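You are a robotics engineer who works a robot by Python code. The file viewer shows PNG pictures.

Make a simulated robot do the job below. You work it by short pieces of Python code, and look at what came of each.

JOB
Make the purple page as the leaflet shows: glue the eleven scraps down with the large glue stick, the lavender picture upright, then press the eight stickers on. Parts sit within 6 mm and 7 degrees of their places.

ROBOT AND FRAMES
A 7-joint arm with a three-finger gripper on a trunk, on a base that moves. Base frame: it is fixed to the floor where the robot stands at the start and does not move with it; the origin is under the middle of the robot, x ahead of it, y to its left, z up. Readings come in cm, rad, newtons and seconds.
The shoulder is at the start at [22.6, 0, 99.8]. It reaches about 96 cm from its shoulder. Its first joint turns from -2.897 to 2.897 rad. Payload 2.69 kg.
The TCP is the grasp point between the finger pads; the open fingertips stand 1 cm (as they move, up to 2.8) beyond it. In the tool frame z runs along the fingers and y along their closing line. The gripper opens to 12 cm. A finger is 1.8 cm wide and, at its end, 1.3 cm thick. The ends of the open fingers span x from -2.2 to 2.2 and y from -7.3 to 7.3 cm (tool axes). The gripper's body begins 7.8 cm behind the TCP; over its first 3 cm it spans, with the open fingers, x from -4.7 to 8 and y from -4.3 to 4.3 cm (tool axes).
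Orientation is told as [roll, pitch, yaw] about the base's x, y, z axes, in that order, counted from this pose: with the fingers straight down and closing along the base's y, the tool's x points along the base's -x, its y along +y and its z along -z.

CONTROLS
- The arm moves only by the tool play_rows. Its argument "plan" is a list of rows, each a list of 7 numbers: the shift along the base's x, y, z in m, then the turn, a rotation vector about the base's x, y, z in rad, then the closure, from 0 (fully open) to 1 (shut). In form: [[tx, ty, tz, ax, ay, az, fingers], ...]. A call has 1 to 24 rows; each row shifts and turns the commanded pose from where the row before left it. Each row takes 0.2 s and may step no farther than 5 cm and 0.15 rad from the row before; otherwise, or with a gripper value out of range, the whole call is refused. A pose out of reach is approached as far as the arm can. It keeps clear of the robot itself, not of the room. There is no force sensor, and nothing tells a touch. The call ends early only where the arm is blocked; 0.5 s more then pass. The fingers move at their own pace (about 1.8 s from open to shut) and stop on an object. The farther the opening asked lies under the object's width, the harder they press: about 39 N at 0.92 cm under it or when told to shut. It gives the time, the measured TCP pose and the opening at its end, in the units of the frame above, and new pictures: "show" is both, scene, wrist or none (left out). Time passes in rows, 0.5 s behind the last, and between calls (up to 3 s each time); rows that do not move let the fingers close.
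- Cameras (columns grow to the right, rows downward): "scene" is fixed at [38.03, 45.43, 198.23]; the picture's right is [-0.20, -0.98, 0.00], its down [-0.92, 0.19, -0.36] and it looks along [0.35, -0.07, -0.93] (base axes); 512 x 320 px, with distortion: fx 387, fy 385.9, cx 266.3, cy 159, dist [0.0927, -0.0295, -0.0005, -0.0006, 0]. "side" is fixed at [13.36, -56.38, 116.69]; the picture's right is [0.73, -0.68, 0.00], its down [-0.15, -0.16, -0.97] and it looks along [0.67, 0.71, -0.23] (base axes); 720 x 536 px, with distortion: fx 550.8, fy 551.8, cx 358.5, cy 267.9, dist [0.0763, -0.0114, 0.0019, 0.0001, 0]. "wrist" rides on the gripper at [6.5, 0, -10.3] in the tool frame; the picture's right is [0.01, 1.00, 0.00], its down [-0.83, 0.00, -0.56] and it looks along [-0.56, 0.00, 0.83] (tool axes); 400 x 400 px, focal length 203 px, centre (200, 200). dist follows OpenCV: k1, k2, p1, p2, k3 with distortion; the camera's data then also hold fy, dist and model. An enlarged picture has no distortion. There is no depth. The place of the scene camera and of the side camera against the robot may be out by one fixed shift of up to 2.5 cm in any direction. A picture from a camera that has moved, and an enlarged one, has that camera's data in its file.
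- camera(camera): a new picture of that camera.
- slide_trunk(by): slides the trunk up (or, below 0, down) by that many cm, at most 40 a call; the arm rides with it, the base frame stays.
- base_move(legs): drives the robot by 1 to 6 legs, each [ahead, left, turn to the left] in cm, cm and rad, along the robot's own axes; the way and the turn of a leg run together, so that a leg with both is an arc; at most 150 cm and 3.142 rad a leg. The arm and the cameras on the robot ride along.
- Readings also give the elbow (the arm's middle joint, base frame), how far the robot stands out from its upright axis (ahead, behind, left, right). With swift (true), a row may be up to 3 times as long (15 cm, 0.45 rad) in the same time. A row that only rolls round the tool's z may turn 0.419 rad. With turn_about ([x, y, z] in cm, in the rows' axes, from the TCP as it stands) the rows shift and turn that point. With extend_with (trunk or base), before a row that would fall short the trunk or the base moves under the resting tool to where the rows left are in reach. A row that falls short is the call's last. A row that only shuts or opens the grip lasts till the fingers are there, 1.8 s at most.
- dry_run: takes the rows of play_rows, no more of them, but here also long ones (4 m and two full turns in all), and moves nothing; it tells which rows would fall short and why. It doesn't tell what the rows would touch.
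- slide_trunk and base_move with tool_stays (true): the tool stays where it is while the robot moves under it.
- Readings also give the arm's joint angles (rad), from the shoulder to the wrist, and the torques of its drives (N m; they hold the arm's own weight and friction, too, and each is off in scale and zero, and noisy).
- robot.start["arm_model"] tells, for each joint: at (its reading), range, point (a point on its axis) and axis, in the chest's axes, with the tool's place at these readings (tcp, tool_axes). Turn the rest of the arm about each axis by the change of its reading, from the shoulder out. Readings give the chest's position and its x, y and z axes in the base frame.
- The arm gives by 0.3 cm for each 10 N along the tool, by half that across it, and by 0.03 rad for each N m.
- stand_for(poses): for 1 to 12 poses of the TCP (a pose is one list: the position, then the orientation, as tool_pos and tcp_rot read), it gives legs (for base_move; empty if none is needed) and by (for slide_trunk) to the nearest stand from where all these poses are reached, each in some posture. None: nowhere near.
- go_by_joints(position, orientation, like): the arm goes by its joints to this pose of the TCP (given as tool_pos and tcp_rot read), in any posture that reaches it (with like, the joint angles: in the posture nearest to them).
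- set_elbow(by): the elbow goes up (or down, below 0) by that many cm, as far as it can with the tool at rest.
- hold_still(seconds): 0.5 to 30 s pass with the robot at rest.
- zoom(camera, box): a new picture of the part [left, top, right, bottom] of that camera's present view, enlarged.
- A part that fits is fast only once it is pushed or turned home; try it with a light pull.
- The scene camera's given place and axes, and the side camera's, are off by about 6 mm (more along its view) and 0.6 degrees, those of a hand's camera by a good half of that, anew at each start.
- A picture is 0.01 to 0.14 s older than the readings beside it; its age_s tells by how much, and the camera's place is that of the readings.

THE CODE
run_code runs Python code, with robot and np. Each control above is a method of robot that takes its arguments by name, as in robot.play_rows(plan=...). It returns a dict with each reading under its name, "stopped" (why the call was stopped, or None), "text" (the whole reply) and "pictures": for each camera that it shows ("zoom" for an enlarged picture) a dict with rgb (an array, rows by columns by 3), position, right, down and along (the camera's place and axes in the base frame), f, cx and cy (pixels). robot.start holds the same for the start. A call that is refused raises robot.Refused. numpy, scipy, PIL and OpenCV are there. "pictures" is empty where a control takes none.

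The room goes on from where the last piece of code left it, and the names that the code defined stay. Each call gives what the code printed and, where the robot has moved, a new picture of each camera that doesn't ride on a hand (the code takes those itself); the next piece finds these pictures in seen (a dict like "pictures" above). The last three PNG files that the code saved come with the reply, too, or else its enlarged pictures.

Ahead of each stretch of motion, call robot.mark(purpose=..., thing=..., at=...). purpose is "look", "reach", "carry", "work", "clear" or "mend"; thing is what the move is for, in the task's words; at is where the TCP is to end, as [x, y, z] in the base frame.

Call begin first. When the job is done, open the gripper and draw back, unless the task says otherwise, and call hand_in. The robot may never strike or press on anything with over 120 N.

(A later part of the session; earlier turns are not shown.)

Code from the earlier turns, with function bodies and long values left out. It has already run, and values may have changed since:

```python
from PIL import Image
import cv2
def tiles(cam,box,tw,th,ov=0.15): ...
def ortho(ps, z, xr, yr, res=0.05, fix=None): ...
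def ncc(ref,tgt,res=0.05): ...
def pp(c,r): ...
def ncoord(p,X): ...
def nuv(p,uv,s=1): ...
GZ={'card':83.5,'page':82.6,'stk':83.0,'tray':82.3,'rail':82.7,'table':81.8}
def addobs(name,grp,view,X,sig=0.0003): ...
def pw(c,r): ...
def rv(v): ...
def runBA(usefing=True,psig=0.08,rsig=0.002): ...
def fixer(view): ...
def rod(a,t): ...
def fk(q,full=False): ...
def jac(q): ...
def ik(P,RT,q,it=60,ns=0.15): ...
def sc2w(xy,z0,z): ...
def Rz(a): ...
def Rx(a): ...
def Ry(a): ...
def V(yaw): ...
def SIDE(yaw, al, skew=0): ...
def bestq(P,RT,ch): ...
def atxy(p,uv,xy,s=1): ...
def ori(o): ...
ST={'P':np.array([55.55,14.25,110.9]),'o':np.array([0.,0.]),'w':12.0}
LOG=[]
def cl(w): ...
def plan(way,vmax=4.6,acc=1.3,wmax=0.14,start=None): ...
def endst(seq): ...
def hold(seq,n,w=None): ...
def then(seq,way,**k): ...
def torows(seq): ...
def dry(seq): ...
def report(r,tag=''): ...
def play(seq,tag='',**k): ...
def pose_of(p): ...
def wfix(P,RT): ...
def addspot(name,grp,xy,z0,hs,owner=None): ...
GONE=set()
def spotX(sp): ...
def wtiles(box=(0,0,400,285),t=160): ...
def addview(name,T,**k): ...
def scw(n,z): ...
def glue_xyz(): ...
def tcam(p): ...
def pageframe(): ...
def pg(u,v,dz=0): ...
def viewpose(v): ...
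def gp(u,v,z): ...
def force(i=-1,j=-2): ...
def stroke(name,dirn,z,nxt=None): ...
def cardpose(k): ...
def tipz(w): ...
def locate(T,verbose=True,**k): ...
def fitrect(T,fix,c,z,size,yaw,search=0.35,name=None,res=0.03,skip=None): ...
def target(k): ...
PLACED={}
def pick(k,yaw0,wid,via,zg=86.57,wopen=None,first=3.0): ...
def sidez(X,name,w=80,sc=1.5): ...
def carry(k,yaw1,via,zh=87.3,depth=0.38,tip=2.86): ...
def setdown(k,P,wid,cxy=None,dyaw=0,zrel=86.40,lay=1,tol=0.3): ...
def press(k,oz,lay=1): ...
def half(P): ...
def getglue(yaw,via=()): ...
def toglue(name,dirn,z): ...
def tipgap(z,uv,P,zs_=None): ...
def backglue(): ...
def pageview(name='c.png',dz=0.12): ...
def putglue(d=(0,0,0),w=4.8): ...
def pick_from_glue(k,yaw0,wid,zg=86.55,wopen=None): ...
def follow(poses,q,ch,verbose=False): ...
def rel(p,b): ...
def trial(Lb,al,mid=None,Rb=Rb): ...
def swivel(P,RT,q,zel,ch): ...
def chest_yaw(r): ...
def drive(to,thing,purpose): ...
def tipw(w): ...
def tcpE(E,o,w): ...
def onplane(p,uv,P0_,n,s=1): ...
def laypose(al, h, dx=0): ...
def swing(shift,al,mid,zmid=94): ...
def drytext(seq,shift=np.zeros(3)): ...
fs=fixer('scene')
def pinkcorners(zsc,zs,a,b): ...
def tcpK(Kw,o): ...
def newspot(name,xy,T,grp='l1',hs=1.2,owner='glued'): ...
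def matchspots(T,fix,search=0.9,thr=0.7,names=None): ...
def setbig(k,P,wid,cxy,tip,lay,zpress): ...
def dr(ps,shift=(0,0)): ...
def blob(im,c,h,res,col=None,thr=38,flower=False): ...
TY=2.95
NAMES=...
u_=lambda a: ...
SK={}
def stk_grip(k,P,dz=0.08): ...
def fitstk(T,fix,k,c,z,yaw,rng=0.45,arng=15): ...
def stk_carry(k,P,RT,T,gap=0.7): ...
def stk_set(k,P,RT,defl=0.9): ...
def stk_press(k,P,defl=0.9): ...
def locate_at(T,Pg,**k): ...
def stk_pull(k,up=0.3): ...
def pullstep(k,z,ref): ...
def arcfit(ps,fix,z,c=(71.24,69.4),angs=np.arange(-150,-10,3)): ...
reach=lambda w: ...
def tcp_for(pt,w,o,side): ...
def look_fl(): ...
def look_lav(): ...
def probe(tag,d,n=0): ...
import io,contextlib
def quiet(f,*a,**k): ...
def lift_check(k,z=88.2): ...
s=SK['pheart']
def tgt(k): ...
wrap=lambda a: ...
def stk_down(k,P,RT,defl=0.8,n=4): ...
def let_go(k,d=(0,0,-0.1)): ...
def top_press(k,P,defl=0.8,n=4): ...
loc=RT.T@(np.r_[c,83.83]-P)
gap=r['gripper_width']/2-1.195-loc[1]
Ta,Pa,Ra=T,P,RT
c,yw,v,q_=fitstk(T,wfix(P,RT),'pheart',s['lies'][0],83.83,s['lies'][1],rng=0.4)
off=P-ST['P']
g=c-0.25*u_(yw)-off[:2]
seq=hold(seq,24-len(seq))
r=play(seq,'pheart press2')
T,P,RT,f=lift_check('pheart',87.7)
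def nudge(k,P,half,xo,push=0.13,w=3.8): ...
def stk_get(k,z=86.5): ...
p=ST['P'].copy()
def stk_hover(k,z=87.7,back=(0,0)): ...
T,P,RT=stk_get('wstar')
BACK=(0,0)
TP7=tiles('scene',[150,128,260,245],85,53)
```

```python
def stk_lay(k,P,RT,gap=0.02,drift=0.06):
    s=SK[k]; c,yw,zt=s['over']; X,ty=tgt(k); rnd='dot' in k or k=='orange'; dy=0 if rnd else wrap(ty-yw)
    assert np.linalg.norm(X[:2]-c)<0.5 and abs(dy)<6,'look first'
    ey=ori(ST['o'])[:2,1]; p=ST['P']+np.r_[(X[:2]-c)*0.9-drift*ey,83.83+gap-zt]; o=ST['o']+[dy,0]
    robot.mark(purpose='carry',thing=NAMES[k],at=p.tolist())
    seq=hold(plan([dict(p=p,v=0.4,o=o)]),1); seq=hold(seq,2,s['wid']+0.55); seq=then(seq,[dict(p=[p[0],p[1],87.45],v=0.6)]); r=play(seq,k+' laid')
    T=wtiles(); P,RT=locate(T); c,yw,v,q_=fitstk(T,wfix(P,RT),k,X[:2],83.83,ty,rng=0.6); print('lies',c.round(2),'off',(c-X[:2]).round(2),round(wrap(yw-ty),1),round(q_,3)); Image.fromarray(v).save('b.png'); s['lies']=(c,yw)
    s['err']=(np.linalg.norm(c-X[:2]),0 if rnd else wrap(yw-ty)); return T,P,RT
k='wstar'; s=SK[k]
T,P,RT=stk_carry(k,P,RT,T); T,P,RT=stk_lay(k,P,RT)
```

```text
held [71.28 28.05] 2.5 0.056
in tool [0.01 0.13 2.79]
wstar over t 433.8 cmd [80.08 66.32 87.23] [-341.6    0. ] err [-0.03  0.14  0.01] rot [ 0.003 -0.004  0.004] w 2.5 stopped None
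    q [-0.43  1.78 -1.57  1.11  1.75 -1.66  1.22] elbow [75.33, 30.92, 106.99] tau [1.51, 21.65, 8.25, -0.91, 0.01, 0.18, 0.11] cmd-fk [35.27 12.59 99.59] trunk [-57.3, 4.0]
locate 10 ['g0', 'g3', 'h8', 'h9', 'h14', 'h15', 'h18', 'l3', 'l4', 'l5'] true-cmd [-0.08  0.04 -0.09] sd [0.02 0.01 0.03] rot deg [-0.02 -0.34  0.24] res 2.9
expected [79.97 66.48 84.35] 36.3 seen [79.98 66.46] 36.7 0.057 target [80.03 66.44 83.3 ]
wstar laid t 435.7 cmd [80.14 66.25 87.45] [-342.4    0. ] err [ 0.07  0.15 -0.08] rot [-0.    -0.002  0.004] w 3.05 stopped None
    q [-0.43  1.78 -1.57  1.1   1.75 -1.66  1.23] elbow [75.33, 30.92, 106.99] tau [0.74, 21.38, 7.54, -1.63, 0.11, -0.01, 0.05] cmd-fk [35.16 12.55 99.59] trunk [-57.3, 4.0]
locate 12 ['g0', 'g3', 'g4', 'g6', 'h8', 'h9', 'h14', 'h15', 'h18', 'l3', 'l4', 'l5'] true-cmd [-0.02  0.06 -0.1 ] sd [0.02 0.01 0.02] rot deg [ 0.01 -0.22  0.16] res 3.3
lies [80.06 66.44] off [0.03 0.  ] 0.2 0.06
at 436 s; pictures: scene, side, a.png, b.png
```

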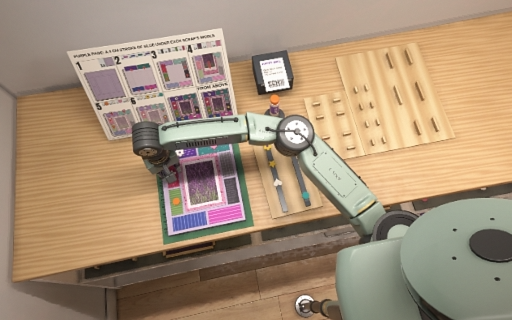

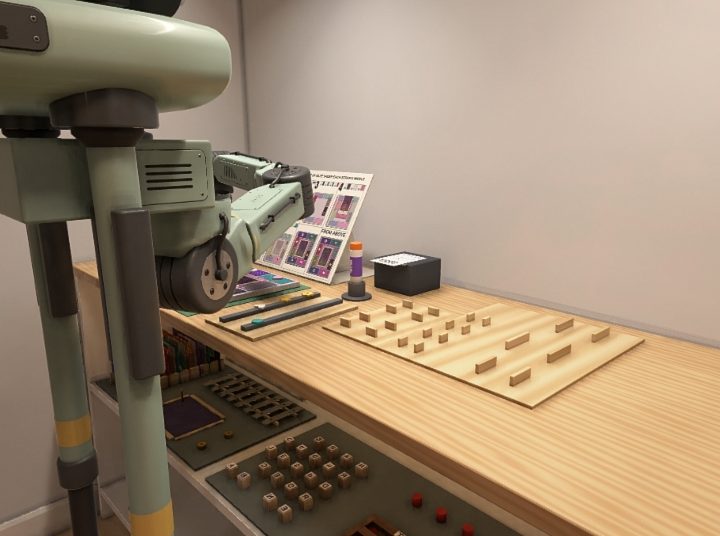

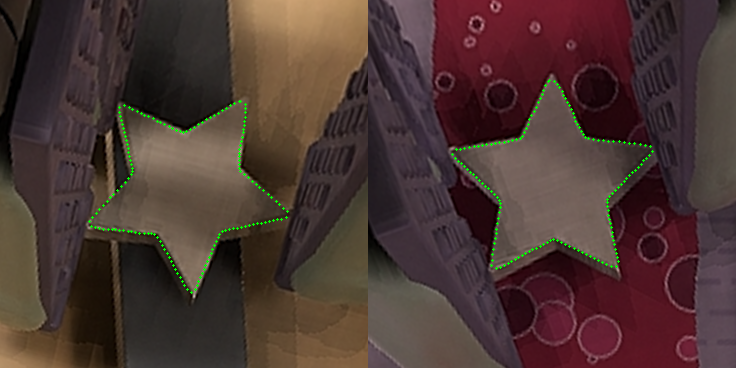

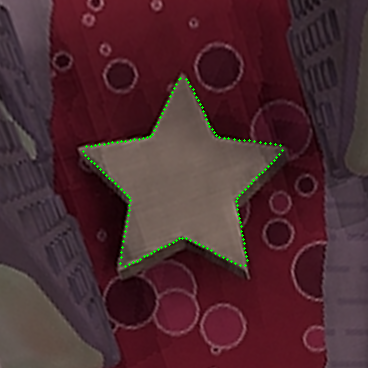

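```python
def top_press(k,P,defl=0.55,n=5):
    s=SK[k]; c,yw=s['lies']; off=P-ST['P']; ctr=c-(0.25*u_(yw) if 'heart' in k else 0)
    d=ctr-P[:2]; p=np.r_[ST['P'][:2]+(d if np.linalg.norm(d)>0.2 else 0),83.83+2.95-defl-off[2]]
    robot.mark(purpose='work',thing='press the '+NAMES[k]+' on',at=p.tolist())
    seq=[(np.r_[p[:2],ST['P'][2]],ST['o'].copy(),0.7)]; seq=hold(seq,2); seq=then(seq,[dict(p=p,v=0.35)]); seq=hold(seq,n); r=play(seq,k+' press'); print('F',force().round(1)); PLACED[k]=r['time_s']
top_press(k,P,0.52)
T,P,RT,f=lift_check(k,87.6)
c=s['lies'][0]; off=P-ST['P']; R2=ori(ST['o'])[:2,:2]; half=1.12; g=c-R2@np.array([0,3.7/2-half-0.25])-off[:2]
robot.mark(purpose='work',thing='try whether the white star sticker holds',at=[*map(float,g),86.62])
seq=hold([],2,3.7); seq=then(seq,[dict(p=[*g,87.4],v=0.6,r=0.15),dict(p=[*g,86.62],v=0.5)]); seq=hold(seq,1); r=play(seq,k+' beside'); REF=len(LOG)-1
T=wtiles(); P,RT=locate(T); c,yw,v,q_=fitstk(T,wfix(P,RT),k,s['lies'][0],83.83,s['lies'][1],rng=0.3,arng=3); loc=RT.T@(np.r_[c,83.83]-P); print(P.round(2),c.round(3),yw,'in tool',loc.round(2),'gap',r['gripper_width']/2-half-loc[1])
Image.fromarray(ortho(T,83.83,(77,83),(63,70),0.0125,wfix(P,RT))).save('a.png'); Ta,Pa,Ra=T,P,RT
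```

```text
wstar press t 438.7 cmd [80.14 66.25 86.36] [-342.4    0. ] err [0.06 0.2  0.51] rot [ 0.004 -0.008  0.004] w 0.69 stopped None
    q [-0.43  1.78 -1.59  1.12  1.75 -1.64  1.23] elbow [75.55, 30.82, 106.85] tau [-0.27, 17.37, 5.6, -0.38, 0.66, 0.07, 0.06] cmd-fk [35.14 12.53 99.29] trunk [-57.3, 4.0]
F [ 2.2 -0.3  7. ]
wstar off t 439.5 cmd [80.14 66.25 87.6 ] [-342.4    0. ] err [0.01 0.11 0.14] rot [ 0.003 -0.005  0.005] w 0.69 stopped None
    q [-0.43  1.78 -1.57  1.11  1.76 -1.66  1.23] elbow [75.1, 30.44, 107.44] tau [1.28, 21.33, 8.26, -1.75, 0.1, 0.06, 0.02] cmd-fk [35.27 12.7  99.59] trunk [-57.3, 4.0]
locate 9 ['g0', 'g3', 'h8', 'h9', 'h14', 'h15', 'l3', 'l4', 'l5'] true-cmd [-0.14 -0.05  0.02] sd [0.02 0.01 0.03] rot deg [-0.03 -0.35  0.23] res 2.6
after lift [80.07 66.46] 37.2 0.033 moved [0.   0.01]
wstar beside t 441.5 cmd [80.35 66.03 86.62] [-342.4    0. ] err [0.03 0.12 0.14] rot [ 0.002 -0.004  0.003] w 3.67 stopped None
    q [-0.42  1.77 -1.58  1.12  1.75 -1.65  1.23] elbow [75.71, 30.78, 106.74] tau [0.67, 20.89, 7.91, -1.15, 0.01, 0.23, 0.1] cmd-fk [35.14 12.66 99.56] trunk [-57.3, 4.0]
locate 10 ['g0', 'g4', 'h8', 'h9', 'h14', 'h15', 'h18', 'l3', 'l4', 'l5'] true-cmd [-0.05 -0.03  0.01] sd [0.02 0.01 0.02] rot deg [ 0.04 -0.31  0.24] res 2.9
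[80.3  66.01 86.63] [80.022 66.45 ] 36.01922672675125 in tool [0.14 0.51 2.8 ] gap 0.204666405323903
at 442 s; pictures: scene, side, a.png
```

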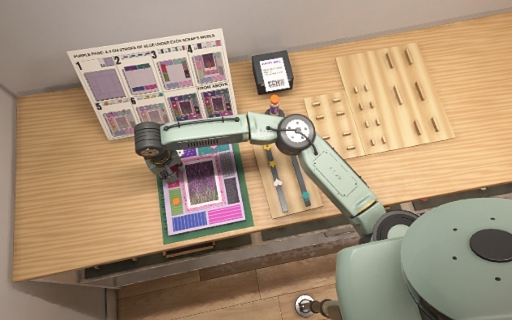

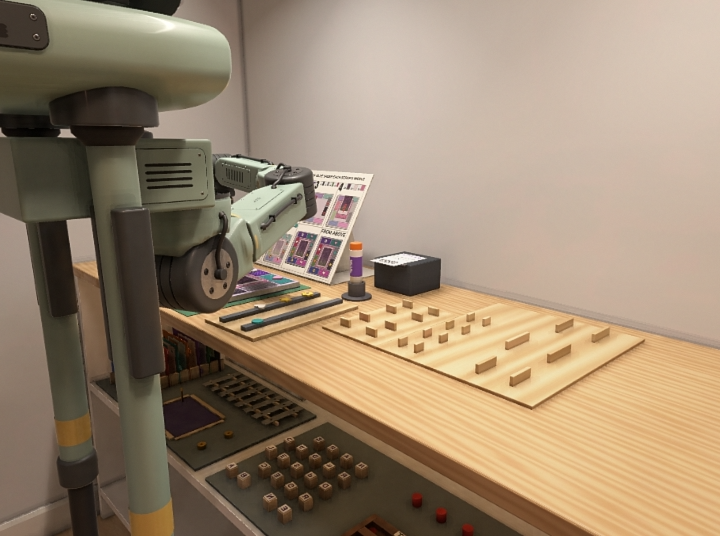

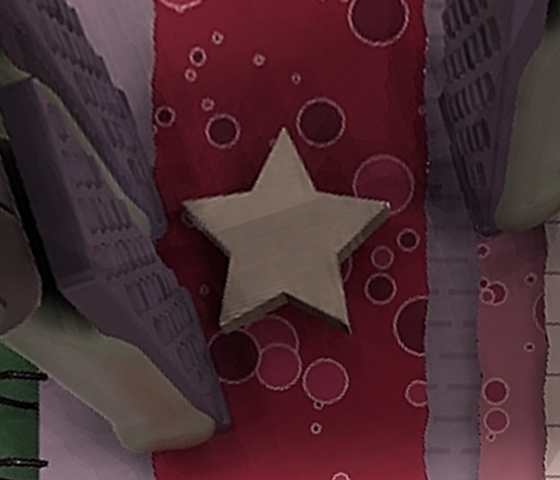

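```python
def rawfit():
    T=wtiles(); f=fitstk(T,wfix(Pa,Ra),k,c,83.83,yw,rng=0.12,arng=3)
    im=ortho(T,83.83,(c[0]-1.0,c[0]+1.5),(c[1]-1.4,c[1]+0.6),0.0125,wfix(Pa,Ra)); bg=ortho(T,83.42,(c[0]+1.7,c[0]+3.4),(c[1]-1.6,c[1]+1.0),0.0125,wfix(Pa,Ra))
    m=(im[...,1].astype(float)/(im[...,0]+1.0)>0.7).astype(float); yy,xx=np.mgrid[:m.shape[0],:m.shape[1]]
    return m.astype(np.float32),cv2.cvtColor(bg,cv2.COLOR_RGB2GRAY).astype(np.float32),T
def shift(a,b):
    W=np.eye(2,3,dtype=np.float32); W=cv2.findTransformECC(cv2.GaussianBlur(a,(0,0),2),cv2.GaussianBlur(b,(0,0),2),W,cv2.MOTION_TRANSLATION,(3,100,1e-6))[1]; return -W[::-1,2]*0.0125
m0,b0,_=rawfit()
for w in (3.36,3.28,3.20,3.12,3.04):
    with contextlib.redirect_stdout(io.StringIO()): r=play(hold([],2,w),'fine')
    F=force(-1,REF-len(LOG)); m1,b1,T=rawfit(); ds,db=shift(m0,m1),shift(b0,b1); print(w,r['gripper_width'],'F',F.round(2),'star',ds.round(3),'scrap',db.round(3))
    if np.linalg.norm(ds-db)>0.035 or np.linalg.norm(F[:2])>1.8: break
Image.fromarray(ortho(T,83.83,(77,83),(63,70),0.0125,wfix(Pa,Ra))).save('a.png')
```

```text
3.36 3.41 F [ 0.13  0.76 -1.03] star [ 0.053 -0.029] scrap [ 0.056 -0.028]
3.28 3.27 F [ 0.    0.5  -1.21] star [ 0.052 -0.03 ] scrap [ 0.058 -0.029]
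3.2 3.27 F [ 0.15  0.83 -0.47] star [ 0.052 -0.029] scrap [ 0.057 -0.029]
3.12 3.12 F [ 0.26  0.83 -1.56] star [ 0.071 -0.074] scrap [ 0.071 -0.056]
3.04 3.12 F [ 0.12  0.84 -1.32] star [ 0.078 -0.085] scrap [ 0.058 -0.027]
at 445 s; pictures: scene, side, a.png
```

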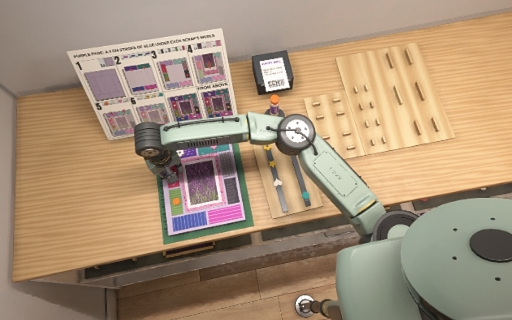

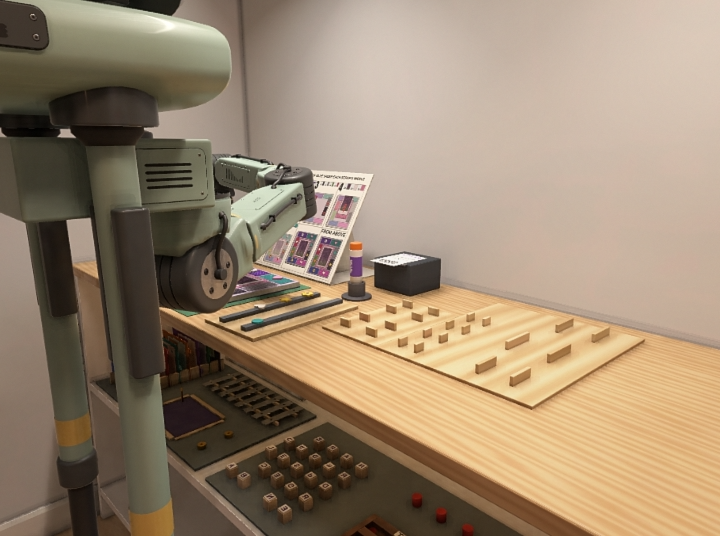

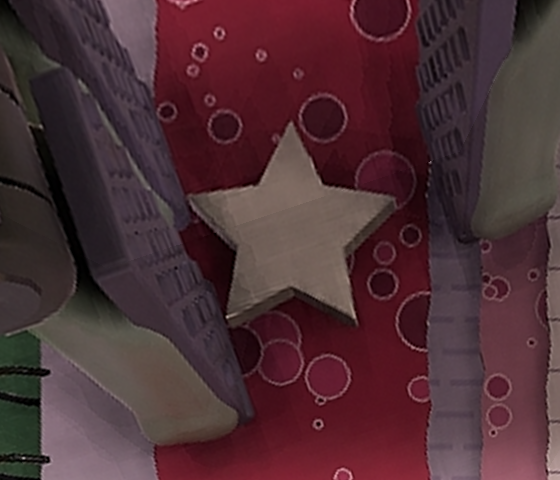

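```python
def fine_test(k,P,half,xo=0,w0=3.7,gap0=0.22,nmax=6):
    s=SK[k]; c=s['lies'][0]; off=P-ST['P']; R2=ori(ST['o'])[:2,:2]; g=c-R2@np.array([xo,w0/2-half-gap0])-off[:2]; z=86.62-off[2]*0.7
    robot.mark(purpose='work',thing='try whether the '+NAMES[k]+' holds',at=[*map(float,g),float(z)])
    seq=hold([],2,w0); seq=then(seq,[dict(p=[*g,87.4],v=0.6,r=0.15),dict(p=[*g,z],v=0.5)]); seq=hold(seq,4); r=play(seq,k+' beside'); ref=len(LOG)-1
    T=wtiles(); Pa,Ra=locate(T); c,yw,v,q_=fitstk(T,wfix(Pa,Ra),k,s['lies'][0],83.83,s['lies'][1],rng=0.3,arng=3); loc=Ra.T@(np.r_[c,83.83]-Pa); gap=r['gripper_width']/2-half-loc[1]; print('in tool',loc.round(2),'gap',round(gap,3))
    assert gap>0.02
    return Pa,Ra,c,yw,ref,r['gripper_width']-2*gap
def fine_steps(ws,ref,meas):
    m0,b0,_=meas(); out=[]
    for w in ws:
        with contextlib.redirect_stdout(io.StringIO()): r=play(hold([],2,float(w)),'fine')
        F=force(-1,ref-len(LOG)); m1,b1,T=meas(); ds,db=shift(m0,m1),shift(b0,b1); out.append((w,ds,db,T)); ey=ori(ST['o'])[:2,1]
        print(round(w,2),r['gripper_width'],'t',r['time_s'],'F',F.round(2),'sticker-scrap',(ds-db).round(3),'hand back',round(-db@ey,3),db.round(3))
        if np.linalg.norm(ds-db)>0.03 or (len(out)>1 and -(db-out[-2][2])@ey>0.012): break
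    return out
T=wtiles(); P,RT=locate(T); cc,yy,_,_=fitstk(T,wfix(P,RT),k,c,83.83,yw,rng=0.2,arng=3); s['lies']=(cc,yy); print(cc,yy)
p=ST['P'].copy(); g=cc-(P-ST['P'])[:2]
robot.mark(purpose='mend',thing='press the white star sticker on again',at=[*map(float,g),86.3])
seq=hold([],1,3.6); seq=then(seq,[dict(p=[p[0],p[1],87.2],v=0.5,r=0.15),dict(p=[*g,87.45],v=0.5)]); r=play(seq,k+' above')
T=wtiles(); P,RT=locate(T); top_press(k,P,0.52)
T,P,RT,f=lift_check(k,87.6)
Pa,Ra,c,yw,REF,wc=fine_test(k,P,1.12-0.05)
print('contact expected near',wc); OUT=fine_steps(wc+0.2-0.11*np.arange(5),REF,rawfit)
Image.fromarray(ortho(OUT[-1][3],83.83,(77,83),(63,70),0.0125,wfix(Pa,Ra))).save('a.png')
```

```text
locate 10 ['g0', 'g3', 'g4', 'h8', 'h9', 'h14', 'h15', 'h18', 'l4', 'l5'] true-cmd [-0.12 -0.    0.01] sd [0.02 0.01 0.03] rot deg [ 0.08 -0.32  0.28] res 2.2
[80.082 66.365] 35.84594209711854
wstar above t 446.4 cmd [80.2  66.37 87.45] [-342.4    0. ] err [-0.02  0.19  0.  ] rot [ 0.002 -0.004  0.003] w 3.59 stopped None
    q [-0.44  1.78 -1.57  1.1   1.75 -1.66  1.22] elbow [75.46, 30.72, 107.23] tau [0.96, 21.89, 8.34, -1.64, 0.07, 0.05, 0.07] cmd-fk [35.25 12.6  99.64] trunk [-57.3, 4.0]
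locate 11 ['g0', 'g4', 'g6', 'h8', 'h9', 'h14', 'h15', 'h18', 'l3', 'l4', 'l5'] true-cmd [-0.08  0.03  0.01] sd [0.02 0.01 0.02] rot deg [ 0.01 -0.25  0.18] res 3.3
wstar press t 449.6 cmd [80.2  66.37 86.25] [-342.4    0. ] err [0.01 0.21 0.52] rot [ 0.003 -0.007  0.003] w 0.59 stopped None
    q [-0.43  1.78 -1.59  1.11  1.76 -1.64  1.23] elbow [75.28, 30.91, 106.94] tau [0.92, 16.58, 4.84, -0.8, 0.18, 0.05, 0.1] cmd-fk [35.21 12.53 99.17] trunk [-57.3, 4.0]
F [ 0.3  0.  10. ]
wstar off t 450.5 cmd [80.2  66.37 87.6 ] [-342.4    0. ] err [-0.03  0.24  0.22] rot [-0.    -0.002  0.005] w 0.59 stopped None
    q [-0.44  1.79 -1.58  1.1   1.76 -1.66  1.22] elbow [75.39, 30.96, 107.29] tau [1.01, 21.7, 7.52, -1.52, 0.04, 0.09, 0.1] cmd-fk [35.14 12.64 99.62] trunk [-57.3, 4.0]
locate 9 ['g0', 'g3', 'h8', 'h9', 'h14', 'h15', 'l3', 'l4', 'l5'] true-cmd [-0.03  0.03  0.01] sd [0.02 0.01 0.03] rot deg [-0.05 -0.38  0.24] res 3.3
after lift [79.9  66.39] 39.3 0.032 moved [-0.18  0.02]
wstar beside t 453.0 cmd [80.28 65.8  86.62] [-342.4    0. ] err [-0.02  0.22  0.12] rot [-0.    -0.002  0.005] w 3.66 stopped None
    q [-0.41  1.78 -1.58  1.13  1.76 -1.65  1.23] elbow [75.67, 30.05, 106.85] tau [1.4, 21.68, 8.01, -1.59, 0.08, 0.13, 0.15] cmd-fk [35.23 12.58 99.46] trunk [-57.3, 4.0]
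locate 10 ['g0', 'g4', 'h8', 'h9', 'h14', 'h15', 'h18', 'l3', 'l4', 'l5'] true-cmd [-0.05  0.01  0.08] sd [0.02 0.01 0.02] rot deg [ 0.04 -0.34  0.27] res 2.6
in tool [0.02 0.61 2.86] gap 0.154
contact expected near 3.351041058090752
3.55 3.52 t 453.6 F [-0.15  0.22 -0.11] sticker-scrap [ 0.002 -0.001] hand back 0.002 [-0.005 -0.003]
3.44 3.52 t 454.2 F [0.16 0.18 0.26] sticker-scrap [ 0.002 -0.   ] hand back 0.002 [-0.004 -0.004]
3.33 3.37 t 455.1 F [0.25 0.5  0.09] sticker-scrap [ 0.023 -0.048] hand back 0.019 [-0.002 -0.02 ]
at 455 s; pictures: scene, side, a.png
```

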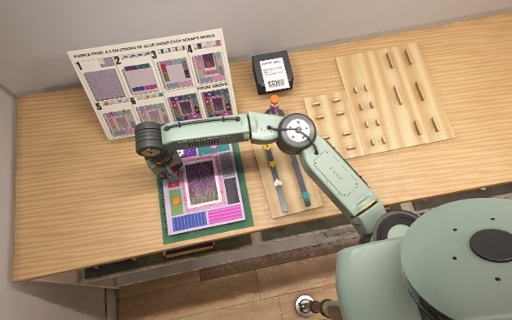

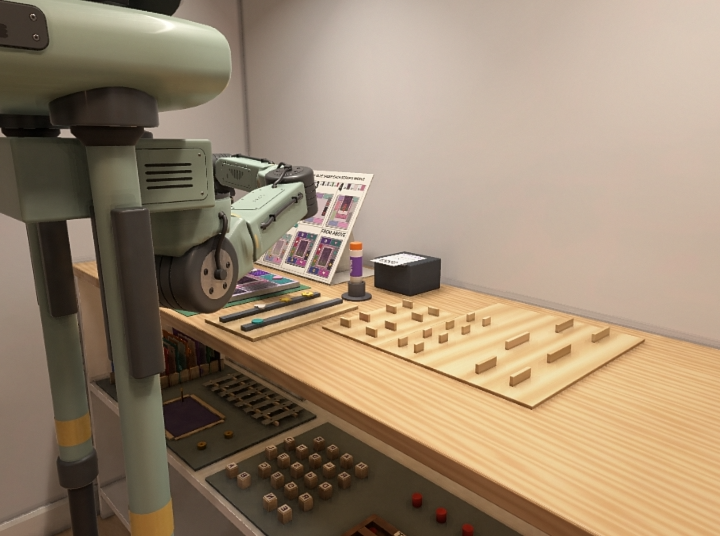

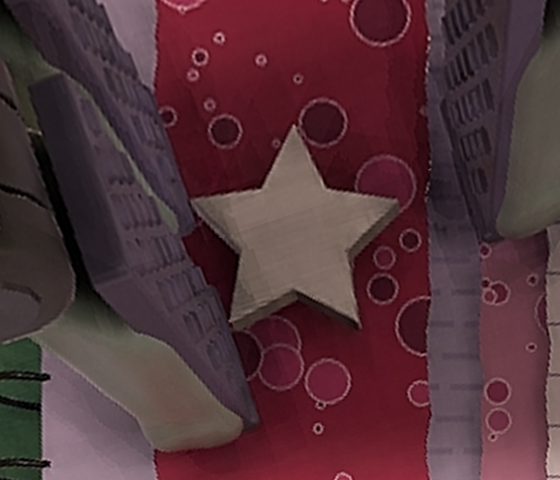

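```python
def rawfit2(T):
    im=ortho(T,83.83,(c[0]-1.0,c[0]+1.5),(c[1]-1.4,c[1]+0.6),0.0125,wfix(Pa,Ra)); bg=ortho(T,83.42,(c[0]+1.7,c[0]+3.4),(c[1]-1.6,c[1]+1.0),0.0125,wfix(Pa,Ra))
    return (im[...,1].astype(float)/(im[...,0]+1.0)>0.7).astype(np.float32),cv2.cvtColor(bg,cv2.COLOR_RGB2GRAY).astype(np.float32)
m0,b0=rawfit2(OUT[1][3])
def show(tag):
    m1,b1=rawfit2(wtiles()); ds,db=shift(m0,m1),shift(b0,b1); print(tag,'sticker-scrap',(ds-db).round(3),'scrap',db.round(3))
show('now')
r=robot.hold_still(seconds=1); print(r['gripper_width'],r['joint torques'],r['time_s']); show('after 1 s')
r=play(hold([],2,3.8),'back off'); show('backed off')
Image.new('RGB',(8,8)).save('a.png')
```

```text
now sticker-scrap [ 0.022 -0.049] scrap [ 0.003 -0.016]
3.37 [1.44, 21.43, 7.87, -1.48, 0.1, 0.13, 0.03] 456.1
after 1 s sticker-scrap [ 0.038 -0.082] scrap [0.001 0.   ]
back off t 456.9 cmd [80.28 65.8  86.62] [-342.4    0. ] err [-0.02  0.22  0.12] rot [-0.    -0.002  0.005] w 3.76 stopped None
    q [-0.41  1.78 -1.58  1.13  1.76 -1.65  1.23] elbow [75.67, 30.05, 106.85] tau [1.2, 21.48, 7.72, -1.52, 0.12, 0.11, 0.09] cmd-fk [35.23 12.58 99.46] trunk [-57.3, 4.0]
backed off sticker-scrap [ 0.037 -0.081] scrap [0.    0.001]
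at 457 s; pictures: scene, side, a.png
```

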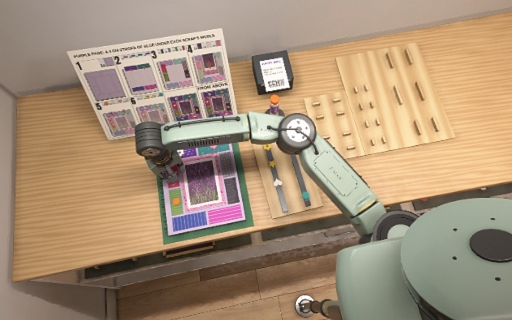

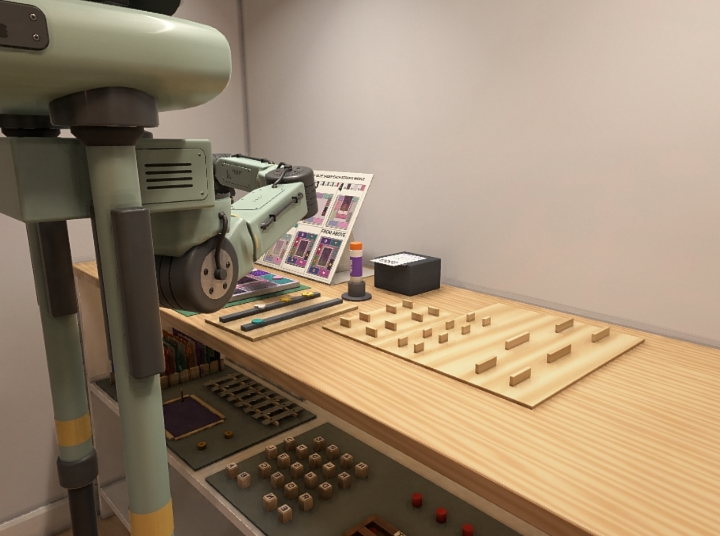

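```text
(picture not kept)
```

```python
m0,b0=rawfit2(wtiles())
r=play(hold([],2,3.21),'control touch'); print(force().round(2)); show('touch')
r=robot.hold_still(seconds=0.6); show('later')
Image.new('RGB',(8,8)).save('a.png')
```

```text
control touch t 457.7 cmd [80.28 65.8  86.62] [-342.4    0. ] err [-0.02  0.22  0.12] rot [-0.    -0.002  0.005] w 3.24 stopped None
    q [-0.41  1.78 -1.58  1.13  1.76 -1.65  1.23] elbow [75.67, 30.05, 106.85] tau [1.0, 21.26, 8.19, -1.53, 0.05, 0.17, 0.08] cmd-fk [35.23 12.58 99.46] trunk [-57.3, 4.0]
[-0.15 -0.34 -0.01]
touch sticker-scrap [ 0.012 -0.031] scrap [-0.002 -0.001]
later sticker-scrap [ 0.011 -0.032] scrap [ 0.    -0.002]
at 458 s; pictures: scene, side, a.png
```

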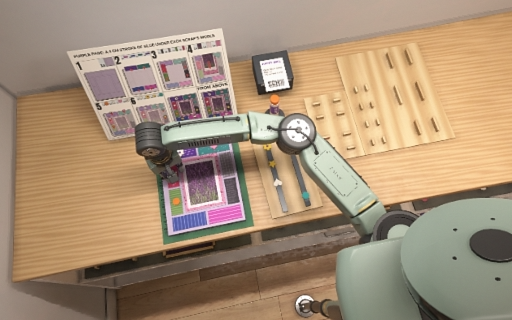

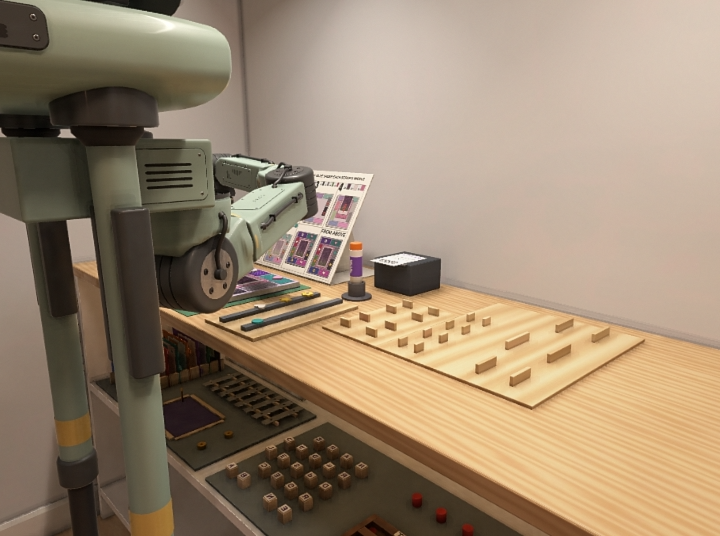

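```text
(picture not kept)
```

```python
def repress(k,yaw=None,first=False,defl=0.52):
    s=SK[k]; c,yw=s['lies']; ctr=c-(0.25*u_(yw) if 'heart' in k else 0); g=ctr-np.array([-0.1,0.04]); a=ST['P'].copy(); o=ST['o'] if yaw is None else np.array([yaw,0.])
    robot.mark(purpose='mend',thing='press the '+NAMES[k]+' on again',at=[*map(float,g),86.25])
    if first:
        seq=hold([],1,3.65); seq=then(seq,[dict(p=[a[0],a[1],87.2],v=0.5,r=0.15),dict(p=[*g,87.45],v=0.5)]); seq=hold(seq,1); seq=hold(seq,2,0.7)
    else:
        d=g-a[:2]; d/=np.linalg.norm(d); seq=plan([dict(p=[*(a[:2]+d),88.8],r=1.5),dict(p=[*(g-0.6*d),88.8],r=1.5,o=o),dict(p=[*g,87.35],v=1.2)]); seq=hold(seq,1)
    r=play(seq,k+' above'); T=wtiles(); P,RT=locate(T); off=P-ST['P']; assert np.linalg.norm(P[:2]-ctr)<0.35
    return final_press(k,off[2],defl)
def final_press(k,oz,defl=0.52,pre=None):
    p=ST['P'].copy(); p[2]=83.83+2.95-defl-oz
    seq=then(pre or [],[dict(p=p,v=0.35)]); seq=hold(seq,5); r=play(seq,k+' press'); F=force(); print('F',F.round(1)); PLACED[k]=r['time_s']; SK[k]['F']=F
    robot.mark(purpose='clear',thing=NAMES[k],at=[float(p[0]),float(p[1]),88.0])
    r=play([(p+[0,0,1.1],ST['o'].copy(),ST['w']),(p+[0,0,1.75],ST['o'].copy(),ST['w'])],k+' off')
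    T=wtiles(); P,RT=locate(T); c=SK[k]['lies'][0]; return ortho(T,83.83,(c[0]-2.6,c[0]+2.6),(c[1]-2.6,c[1]+2.6),0.0125,wfix(P,RT))[:410,:410]
T=wtiles(); P,RT=locate(T); cc,yy,_,_=fitstk(T,wfix(P,RT),'wstar',c,83.83,yw,rng=0.3,arng=3); SK['wstar']['lies']=(cc,yy); print(cc,yy)
SK['orange']['lies']=(np.array([71.2,66.22]),0); SK['wflower']['lies']=(np.array([86.74,63.27]),0); SK['pheart']['lies']=(np.array([86.76,52.48]),-182)
ims=[repress('wstar',first=True),repress('orange',-348)]
Image.fromarray(np.hstack(ims)).save('a.png')
```

```text
locate 11 ['g0', 'g3', 'g4', 'h8', 'h9', 'h14', 'h15', 'h18', 'l3', 'l4', 'l5'] true-cmd [-0.05  0.02  0.08] sd [0.02 0.01 0.02] rot deg [ 0.04 -0.35  0.3 ] res 2.7
[80.099 66.269] 36.45664236902119
wstar above t 460.6 cmd [80.2  66.23 87.45] [-342.4    0. ] err [-0.07  0.04  0.13] rot [-0.    -0.002  0.003] w 0.73 stopped None
    q [-0.43  1.78 -1.57  1.11  1.76 -1.66  1.23] elbow [75.36, 30.5, 107.15] tau [1.46, 21.42, 7.64, -1.62, 0.04, 0.12, 0.12] cmd-fk [35.17 12.66 99.51] trunk [-57.3, 4.0]
locate 9 ['g0', 'g3', 'h8', 'h9', 'h14', 'h15', 'l3', 'l4', 'l5'] true-cmd [-0.09  0.01  0.05] sd [0.02 0.01 0.03] rot deg [-0.05 -0.34  0.22] res 3.0
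wstar press t 462.5 cmd [80.2  66.23 86.21] [-342.4    0. ] err [-0.02  0.28  0.61] rot [ 0.005 -0.005  0.003] w 0.73 stopped None
    q [-0.43  1.77 -1.58  1.12  1.74 -1.65  1.23] elbow [75.68, 30.73, 106.84] tau [0.78, 16.56, 5.38, -0.52, 0.28, 0.08, 0.14] cmd-fk [35.2  12.54 99.14] trunk [-57.3, 4.0]
F [1.2 0.1 8.4]
wstar off t 463.2 cmd [80.2  66.23 87.96] [-342.4    0. ] err [0.04 0.26 0.11] rot [ 0.002 -0.005  0.006] w 0.73 stopped None
    q [-0.44  1.8  -1.58  1.1   1.78 -1.66  1.22] elbow [75.23, 30.47, 107.59] tau [1.21, 21.32, 7.39, -1.62, 0.15, -0.02, 0.07] cmd-fk [35.32 12.52 99.58] trunk [-57.3, 4.0]
locate 9 ['g0', 'g3', 'h8', 'h9', 'h14', 'h15', 'l3', 'l4', 'l5'] true-cmd [-0.11  0.05 -0.08] sd [0.02 0.01 0.03] rot deg [-0.03 -0.34  0.2 ] res 2.9
orange above t 464.8 cmd [71.3  66.18 87.35] [-348.    0.] err [-0.01  0.1  -0.1 ] rot [ 0.007 -0.003  0.008] w 0.73 stopped None
    q [-0.42  1.81 -1.56  1.36  1.79 -1.62  1.57] elbow [75.42, 30.11, 107.99] tau [1.49, 19.22, 9.08, -2.07, 0.1, 0.15, 0.05] cmd-fk [35.22 12.73 99.55] trunk [-57.3, 4.0]
locate 13 ['g0', 'h0', 'h4', 'h5', 'h11', 'h13', 'h18', 'l0', 'l1', 'l2', 'l3', 'l4', 'l5'] true-cmd [-0.16 -0.01 -0.03] sd [0.01 0.01 0.02] rot deg [ 0.24 -0.19  0.39] res 2.9
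orange press t 466.7 cmd [71.3  66.18 86.29] [-348.    0.] err [-0.1   0.2   0.52] rot [ 0.01  -0.002  0.008] w 0.68 stopped None
    q [-0.42  1.8  -1.56  1.36  1.78 -1.62  1.57] elbow [75.32, 30.17, 107.67] tau [1.43, 15.97, 6.14, -0.64, 0.46, -0.42, 0.13] cmd-fk [35.19 12.61 99.05] trunk [-57.3, 4.0]
F [1.1 2.6 6.9]
orange off t 467.6 cmd [71.3  66.18 88.04] [-348.    0.] err [-0.07  0.07  0.13] rot [ 0.005 -0.001  0.009] w 0.72 stopped None
    q [-0.42  1.83 -1.56  1.35  1.82 -1.63  1.56] elbow [75.15, 30.41, 109.04] tau [1.21, 19.59, 8.95, -1.64, 0.06, 0.08, 0.13] cmd-fk [35.18 12.73 99.25] trunk [-57.3, 4.0]
locate 14 ['g0', 'g2', 'h0', 'h4', 'h5', 'h11', 'h13', 'h18', 'l0', 'l1', 'l2', 'l3', 'l4', 'l5'] true-cmd [-0.11  0.02  0.14] sd [0.01 0.01 0.02] rot deg [ 0.29 -0.13  0.41] res 2.8
at 468 s; pictures: scene, side, a.png
```

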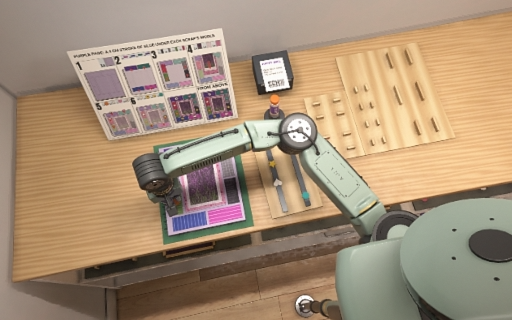

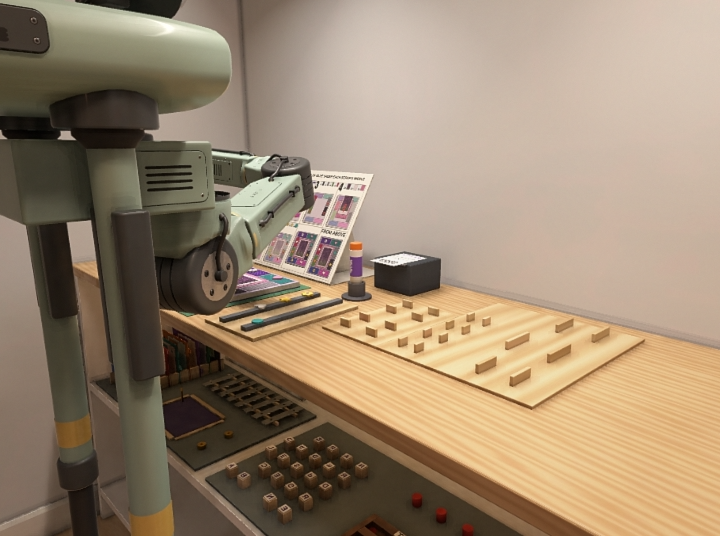

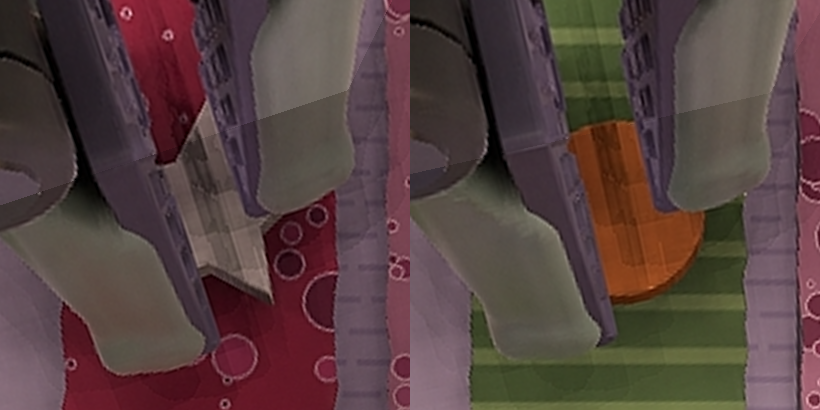

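```python
ims=[repress('wflower',-357,defl=0.56),repress('pheart',-360,defl=0.56)]
Image.fromarray(np.hstack(ims)).save('a.png')
```

```text
wflower above t 469.5 cmd [86.84 63.23 87.35] [-357.    0.] err [ 0.06  0.26 -0.08] rot [ 0.    -0.002 -0.   ] w 0.72 stopped None
    q [-0.38  1.78 -1.6   1.    1.76 -1.66  1.32] elbow [76.53, 29.13, 107.01] tau [1.21, 22.72, 7.06, -1.41, 0.03, 0.03, 0.08] cmd-fk [35.19 12.44 99.65] trunk [-57.3, 4.0]
locate 8 ['g0', 'g3', 'h13', 'h14', 'h15', 'h18', 'l4', 'l5'] true-cmd [-0.04  0.14 -0.16] sd [0.02 0.02 0.02] rot deg [-0.26 -0.05 -0.21] res 3.8
wflower press t 471.2 cmd [86.84 63.23 86.38] [-357.    0.] err [-0.04  0.25  0.36] rot [ 0.002 -0.004 -0.   ] w 0.72 stopped None
    q [-0.38  1.77 -1.6   1.    1.75 -1.65  1.32] elbow [76.44, 29.25, 106.58] tau [1.11, 19.51, 5.94, -1.07, 0.1, 0.18, 0.06] cmd-fk [35.16 12.4  99.17] trunk [-57.3, 4.0]
F [ 0.1 -0.7  5.2]
wflower off t 472.0 cmd [86.84 63.23 88.13] [-357.    0.] err [0.   0.37 0.17] rot [ 0.002 -0.002 -0.   ] w 0.72 stopped None
    q [-0.38  1.79 -1.58  0.98  1.76 -1.68  1.31] elbow [76.11, 29.04, 107.19] tau [1.17, 22.49, 7.49, -1.22, 0.08, 0.0, 0.09] cmd-fk [35.2  12.39 99.3 ] trunk [-57.3, 4.0]
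locate 8 ['g0', 'g3', 'h12', 'h13', 'h14', 'h18', 'l4', 'l5'] true-cmd [-0.03  0.16  0.08] sd [0.02 0.02 0.03] rot deg [-0.16 -0.05 -0.15] res 2.7
pheart above t 473.7 cmd [87.11 52.43 87.35] [-360.    0.] err [0.01 0.34 0.11] rot [ 0.003 -0.004  0.005] w 0.72 stopped None
    q [-0.03  1.8  -1.54  1.43  1.8  -1.63  1.46] elbow [79.62, 17.53, 108.08] tau [1.07, 18.69, 8.88, -1.98, 0.08, 0.01, -0.02] cmd-fk [35.12 12.39 99.42] trunk [-57.3, 4.0]
locate 9 ['g3', 'h12', 'h13', 'h14', 'h15', 'h16', 'h17', 'l4', 'l5'] true-cmd [-0.13  0.17  0.06] sd [0.02 0.01 0.02] rot deg [ 0.24 -0.03  0.09] res 2.7
pheart press t 475.5 cmd [87.11 52.43 86.16] [-360.    0.] err [-0.02  0.18  0.56] rot [ 0.005 -0.006  0.005] w 0.67 stopped None
    q [-0.02  1.79 -1.54  1.44  1.78 -1.62  1.46] elbow [79.89, 17.06, 107.81] tau [1.32, 14.91, 5.84, -1.06, 0.15, 0.22, 0.05] cmd-fk [35.15 12.57 99.04] trunk [-57.3, 4.0]
F [ 0.1 -0.8  8.7]
pheart off t 476.3 cmd [87.11 52.43 87.91] [-360.    0.] err [0.02 0.1  0.16] rot [ 0.003 -0.004  0.005] w 0.74 stopped None
    q [-0.03  1.82 -1.54  1.43  1.81 -1.63  1.45] elbow [79.57, 17.15, 108.35] tau [0.62, 19.18, 8.6, -1.95, 0.09, 0.05, 0.13] cmd-fk [35.11 12.51 99.35] trunk [-57.3, 4.0]
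locate 12 ['g0', 'g3', 'g4', 'g9', 'h12', 'h13', 'h14', 'h15', 'h16', 'h17', 'l4', 'l5'] true-cmd [-0.08  0.02  0.12] sd [0.02 0.01 0.02] rot deg [0.24 0.01 0.12] res 2.7
at 476 s; pictures: scene, side, a.png
```

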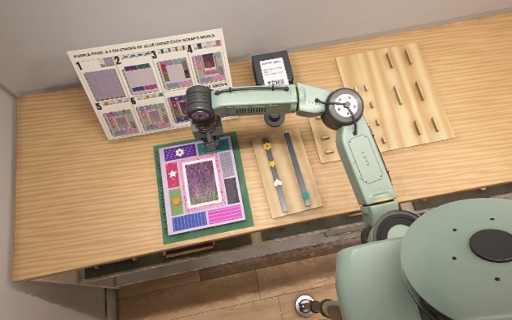

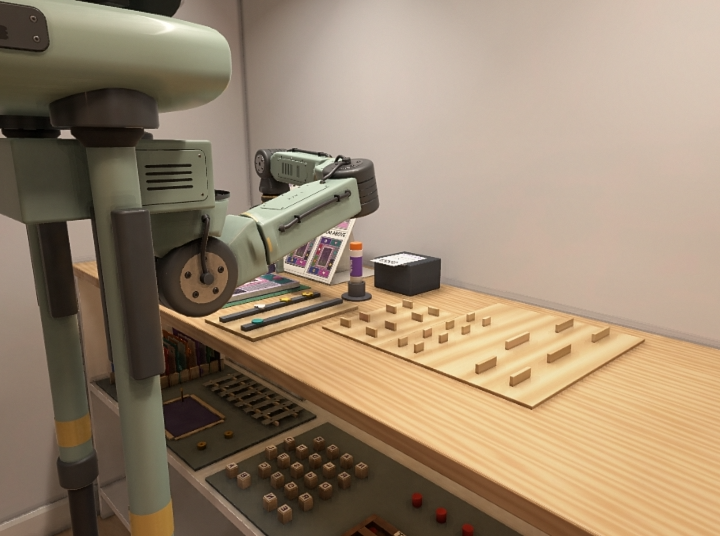

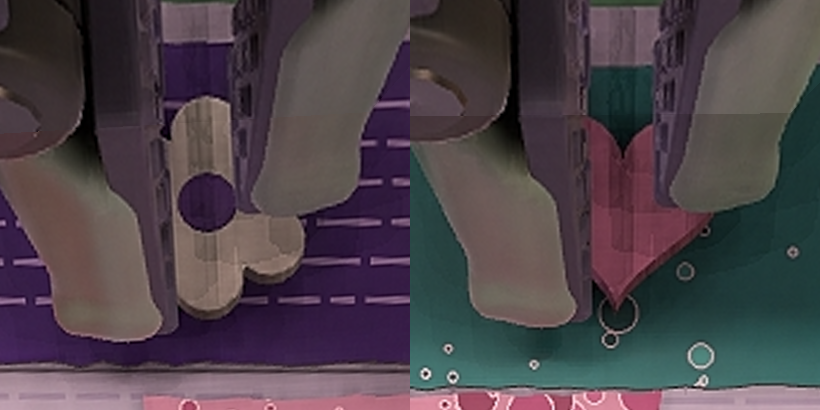

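```python
def final_press(k,oz,defl=0.62,pre=None):
    oz=0.5*oz+0.5*0.03; p=ST['P'].copy(); p[2]=83.83+2.95-defl-oz; ref=len(LOG)-1
    seq=then(pre or [],[dict(p=p,v=0.4)]); seq=hold(seq,4); r=play(seq,k+' press'); F=force(-1,ref-len(LOG)); print('F',F.round(1))
    if F[2]<7.8:
        p=p-[0,0,(10.5-F[2])*0.06]; r=play(hold(plan([dict(p=p,v=0.3)]),4),k+' press'); F=force(-1,ref-len(LOG)); print('F',F.round(1))
    PLACED[k]=r['time_s']; SK[k]['F']=F
    robot.mark(purpose='clear',thing=NAMES[k],at=[float(p[0]),float(p[1]),88.0])
    r=play([(p+[0,0,1.2],ST['o'].copy(),ST['w']),(p+[0,0,1.9],ST['o'].copy(),ST['w'])],k+' off')
    T=wtiles(); P,RT=locate(T); c=SK[k]['lies'][0]; return ortho(T,83.83,(c[0]-2.6,c[0]+2.6),(c[1]-2.6,c[1]+2.6),0.0125,wfix(P,RT))[:410,:410]
Image.fromarray(repress('wflower',-357,defl=0.68)).save('a.png')
```

```text
wflower above t 478.0 cmd [86.84 63.23 87.35] [-357.    0.] err [ 0.    0.07 -0.07] rot [ 0.003 -0.001  0.001] w 0.74 stopped None
    q [-0.37  1.78 -1.59  1.01  1.76 -1.66  1.32] elbow [76.74, 28.85, 106.77] tau [1.94, 22.21, 7.42, -1.66, 0.02, 0.22, 0.1] cmd-fk [35.14 12.73 99.36] trunk [-57.3, 4.0]
locate 8 ['g0', 'g3', 'h13', 'h14', 'h15', 'h18', 'l4', 'l5'] true-cmd [-0.03 -0.06 -0.04] sd [0.02 0.02 0.02] rot deg [-0.27 -0.03 -0.18] res 3.3
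wflower press t 479.7 cmd [86.84 63.23 86.11] [-357.    0.] err [-0.17  0.16  0.67] rot [ 0.007 -0.004 -0.   ] w 0.67 stopped None
    q [-0.37  1.78 -1.61  1.02  1.77 -1.64  1.33] elbow [76.41, 28.5, 106.57] tau [0.62, 17.38, 4.49, -0.69, 0.33, 0.08, 0.05] cmd-fk [35.2  12.55 98.95] trunk [-57.3, 4.0]
F [1.5 0.2 8.5]
wflower off t 480.5 cmd [86.84 63.23 88.01] [-357.    0.] err [0.02 0.13 0.05] rot [ 0.004 -0.002 -0.   ] w 0.7 stopped None
    q [-0.37  1.79 -1.6   1.    1.77 -1.66  1.32] elbow [76.03, 29.11, 107.37] tau [0.87, 22.5, 7.6, -1.38, 0.09, -0.02, 0.12] cmd-fk [35.19 12.58 99.41] trunk [-57.3, 4.0]
locate 8 ['g0', 'g3', 'h12', 'h13', 'h14', 'h18', 'l4', 'l5'] true-cmd [-0.07  0.04 -0.02] sd [0.02 0.02 0.03] rot deg [-0.1   0.01 -0.2 ] res 3.6
at 480 s; pictures: scene, side, a.png
```

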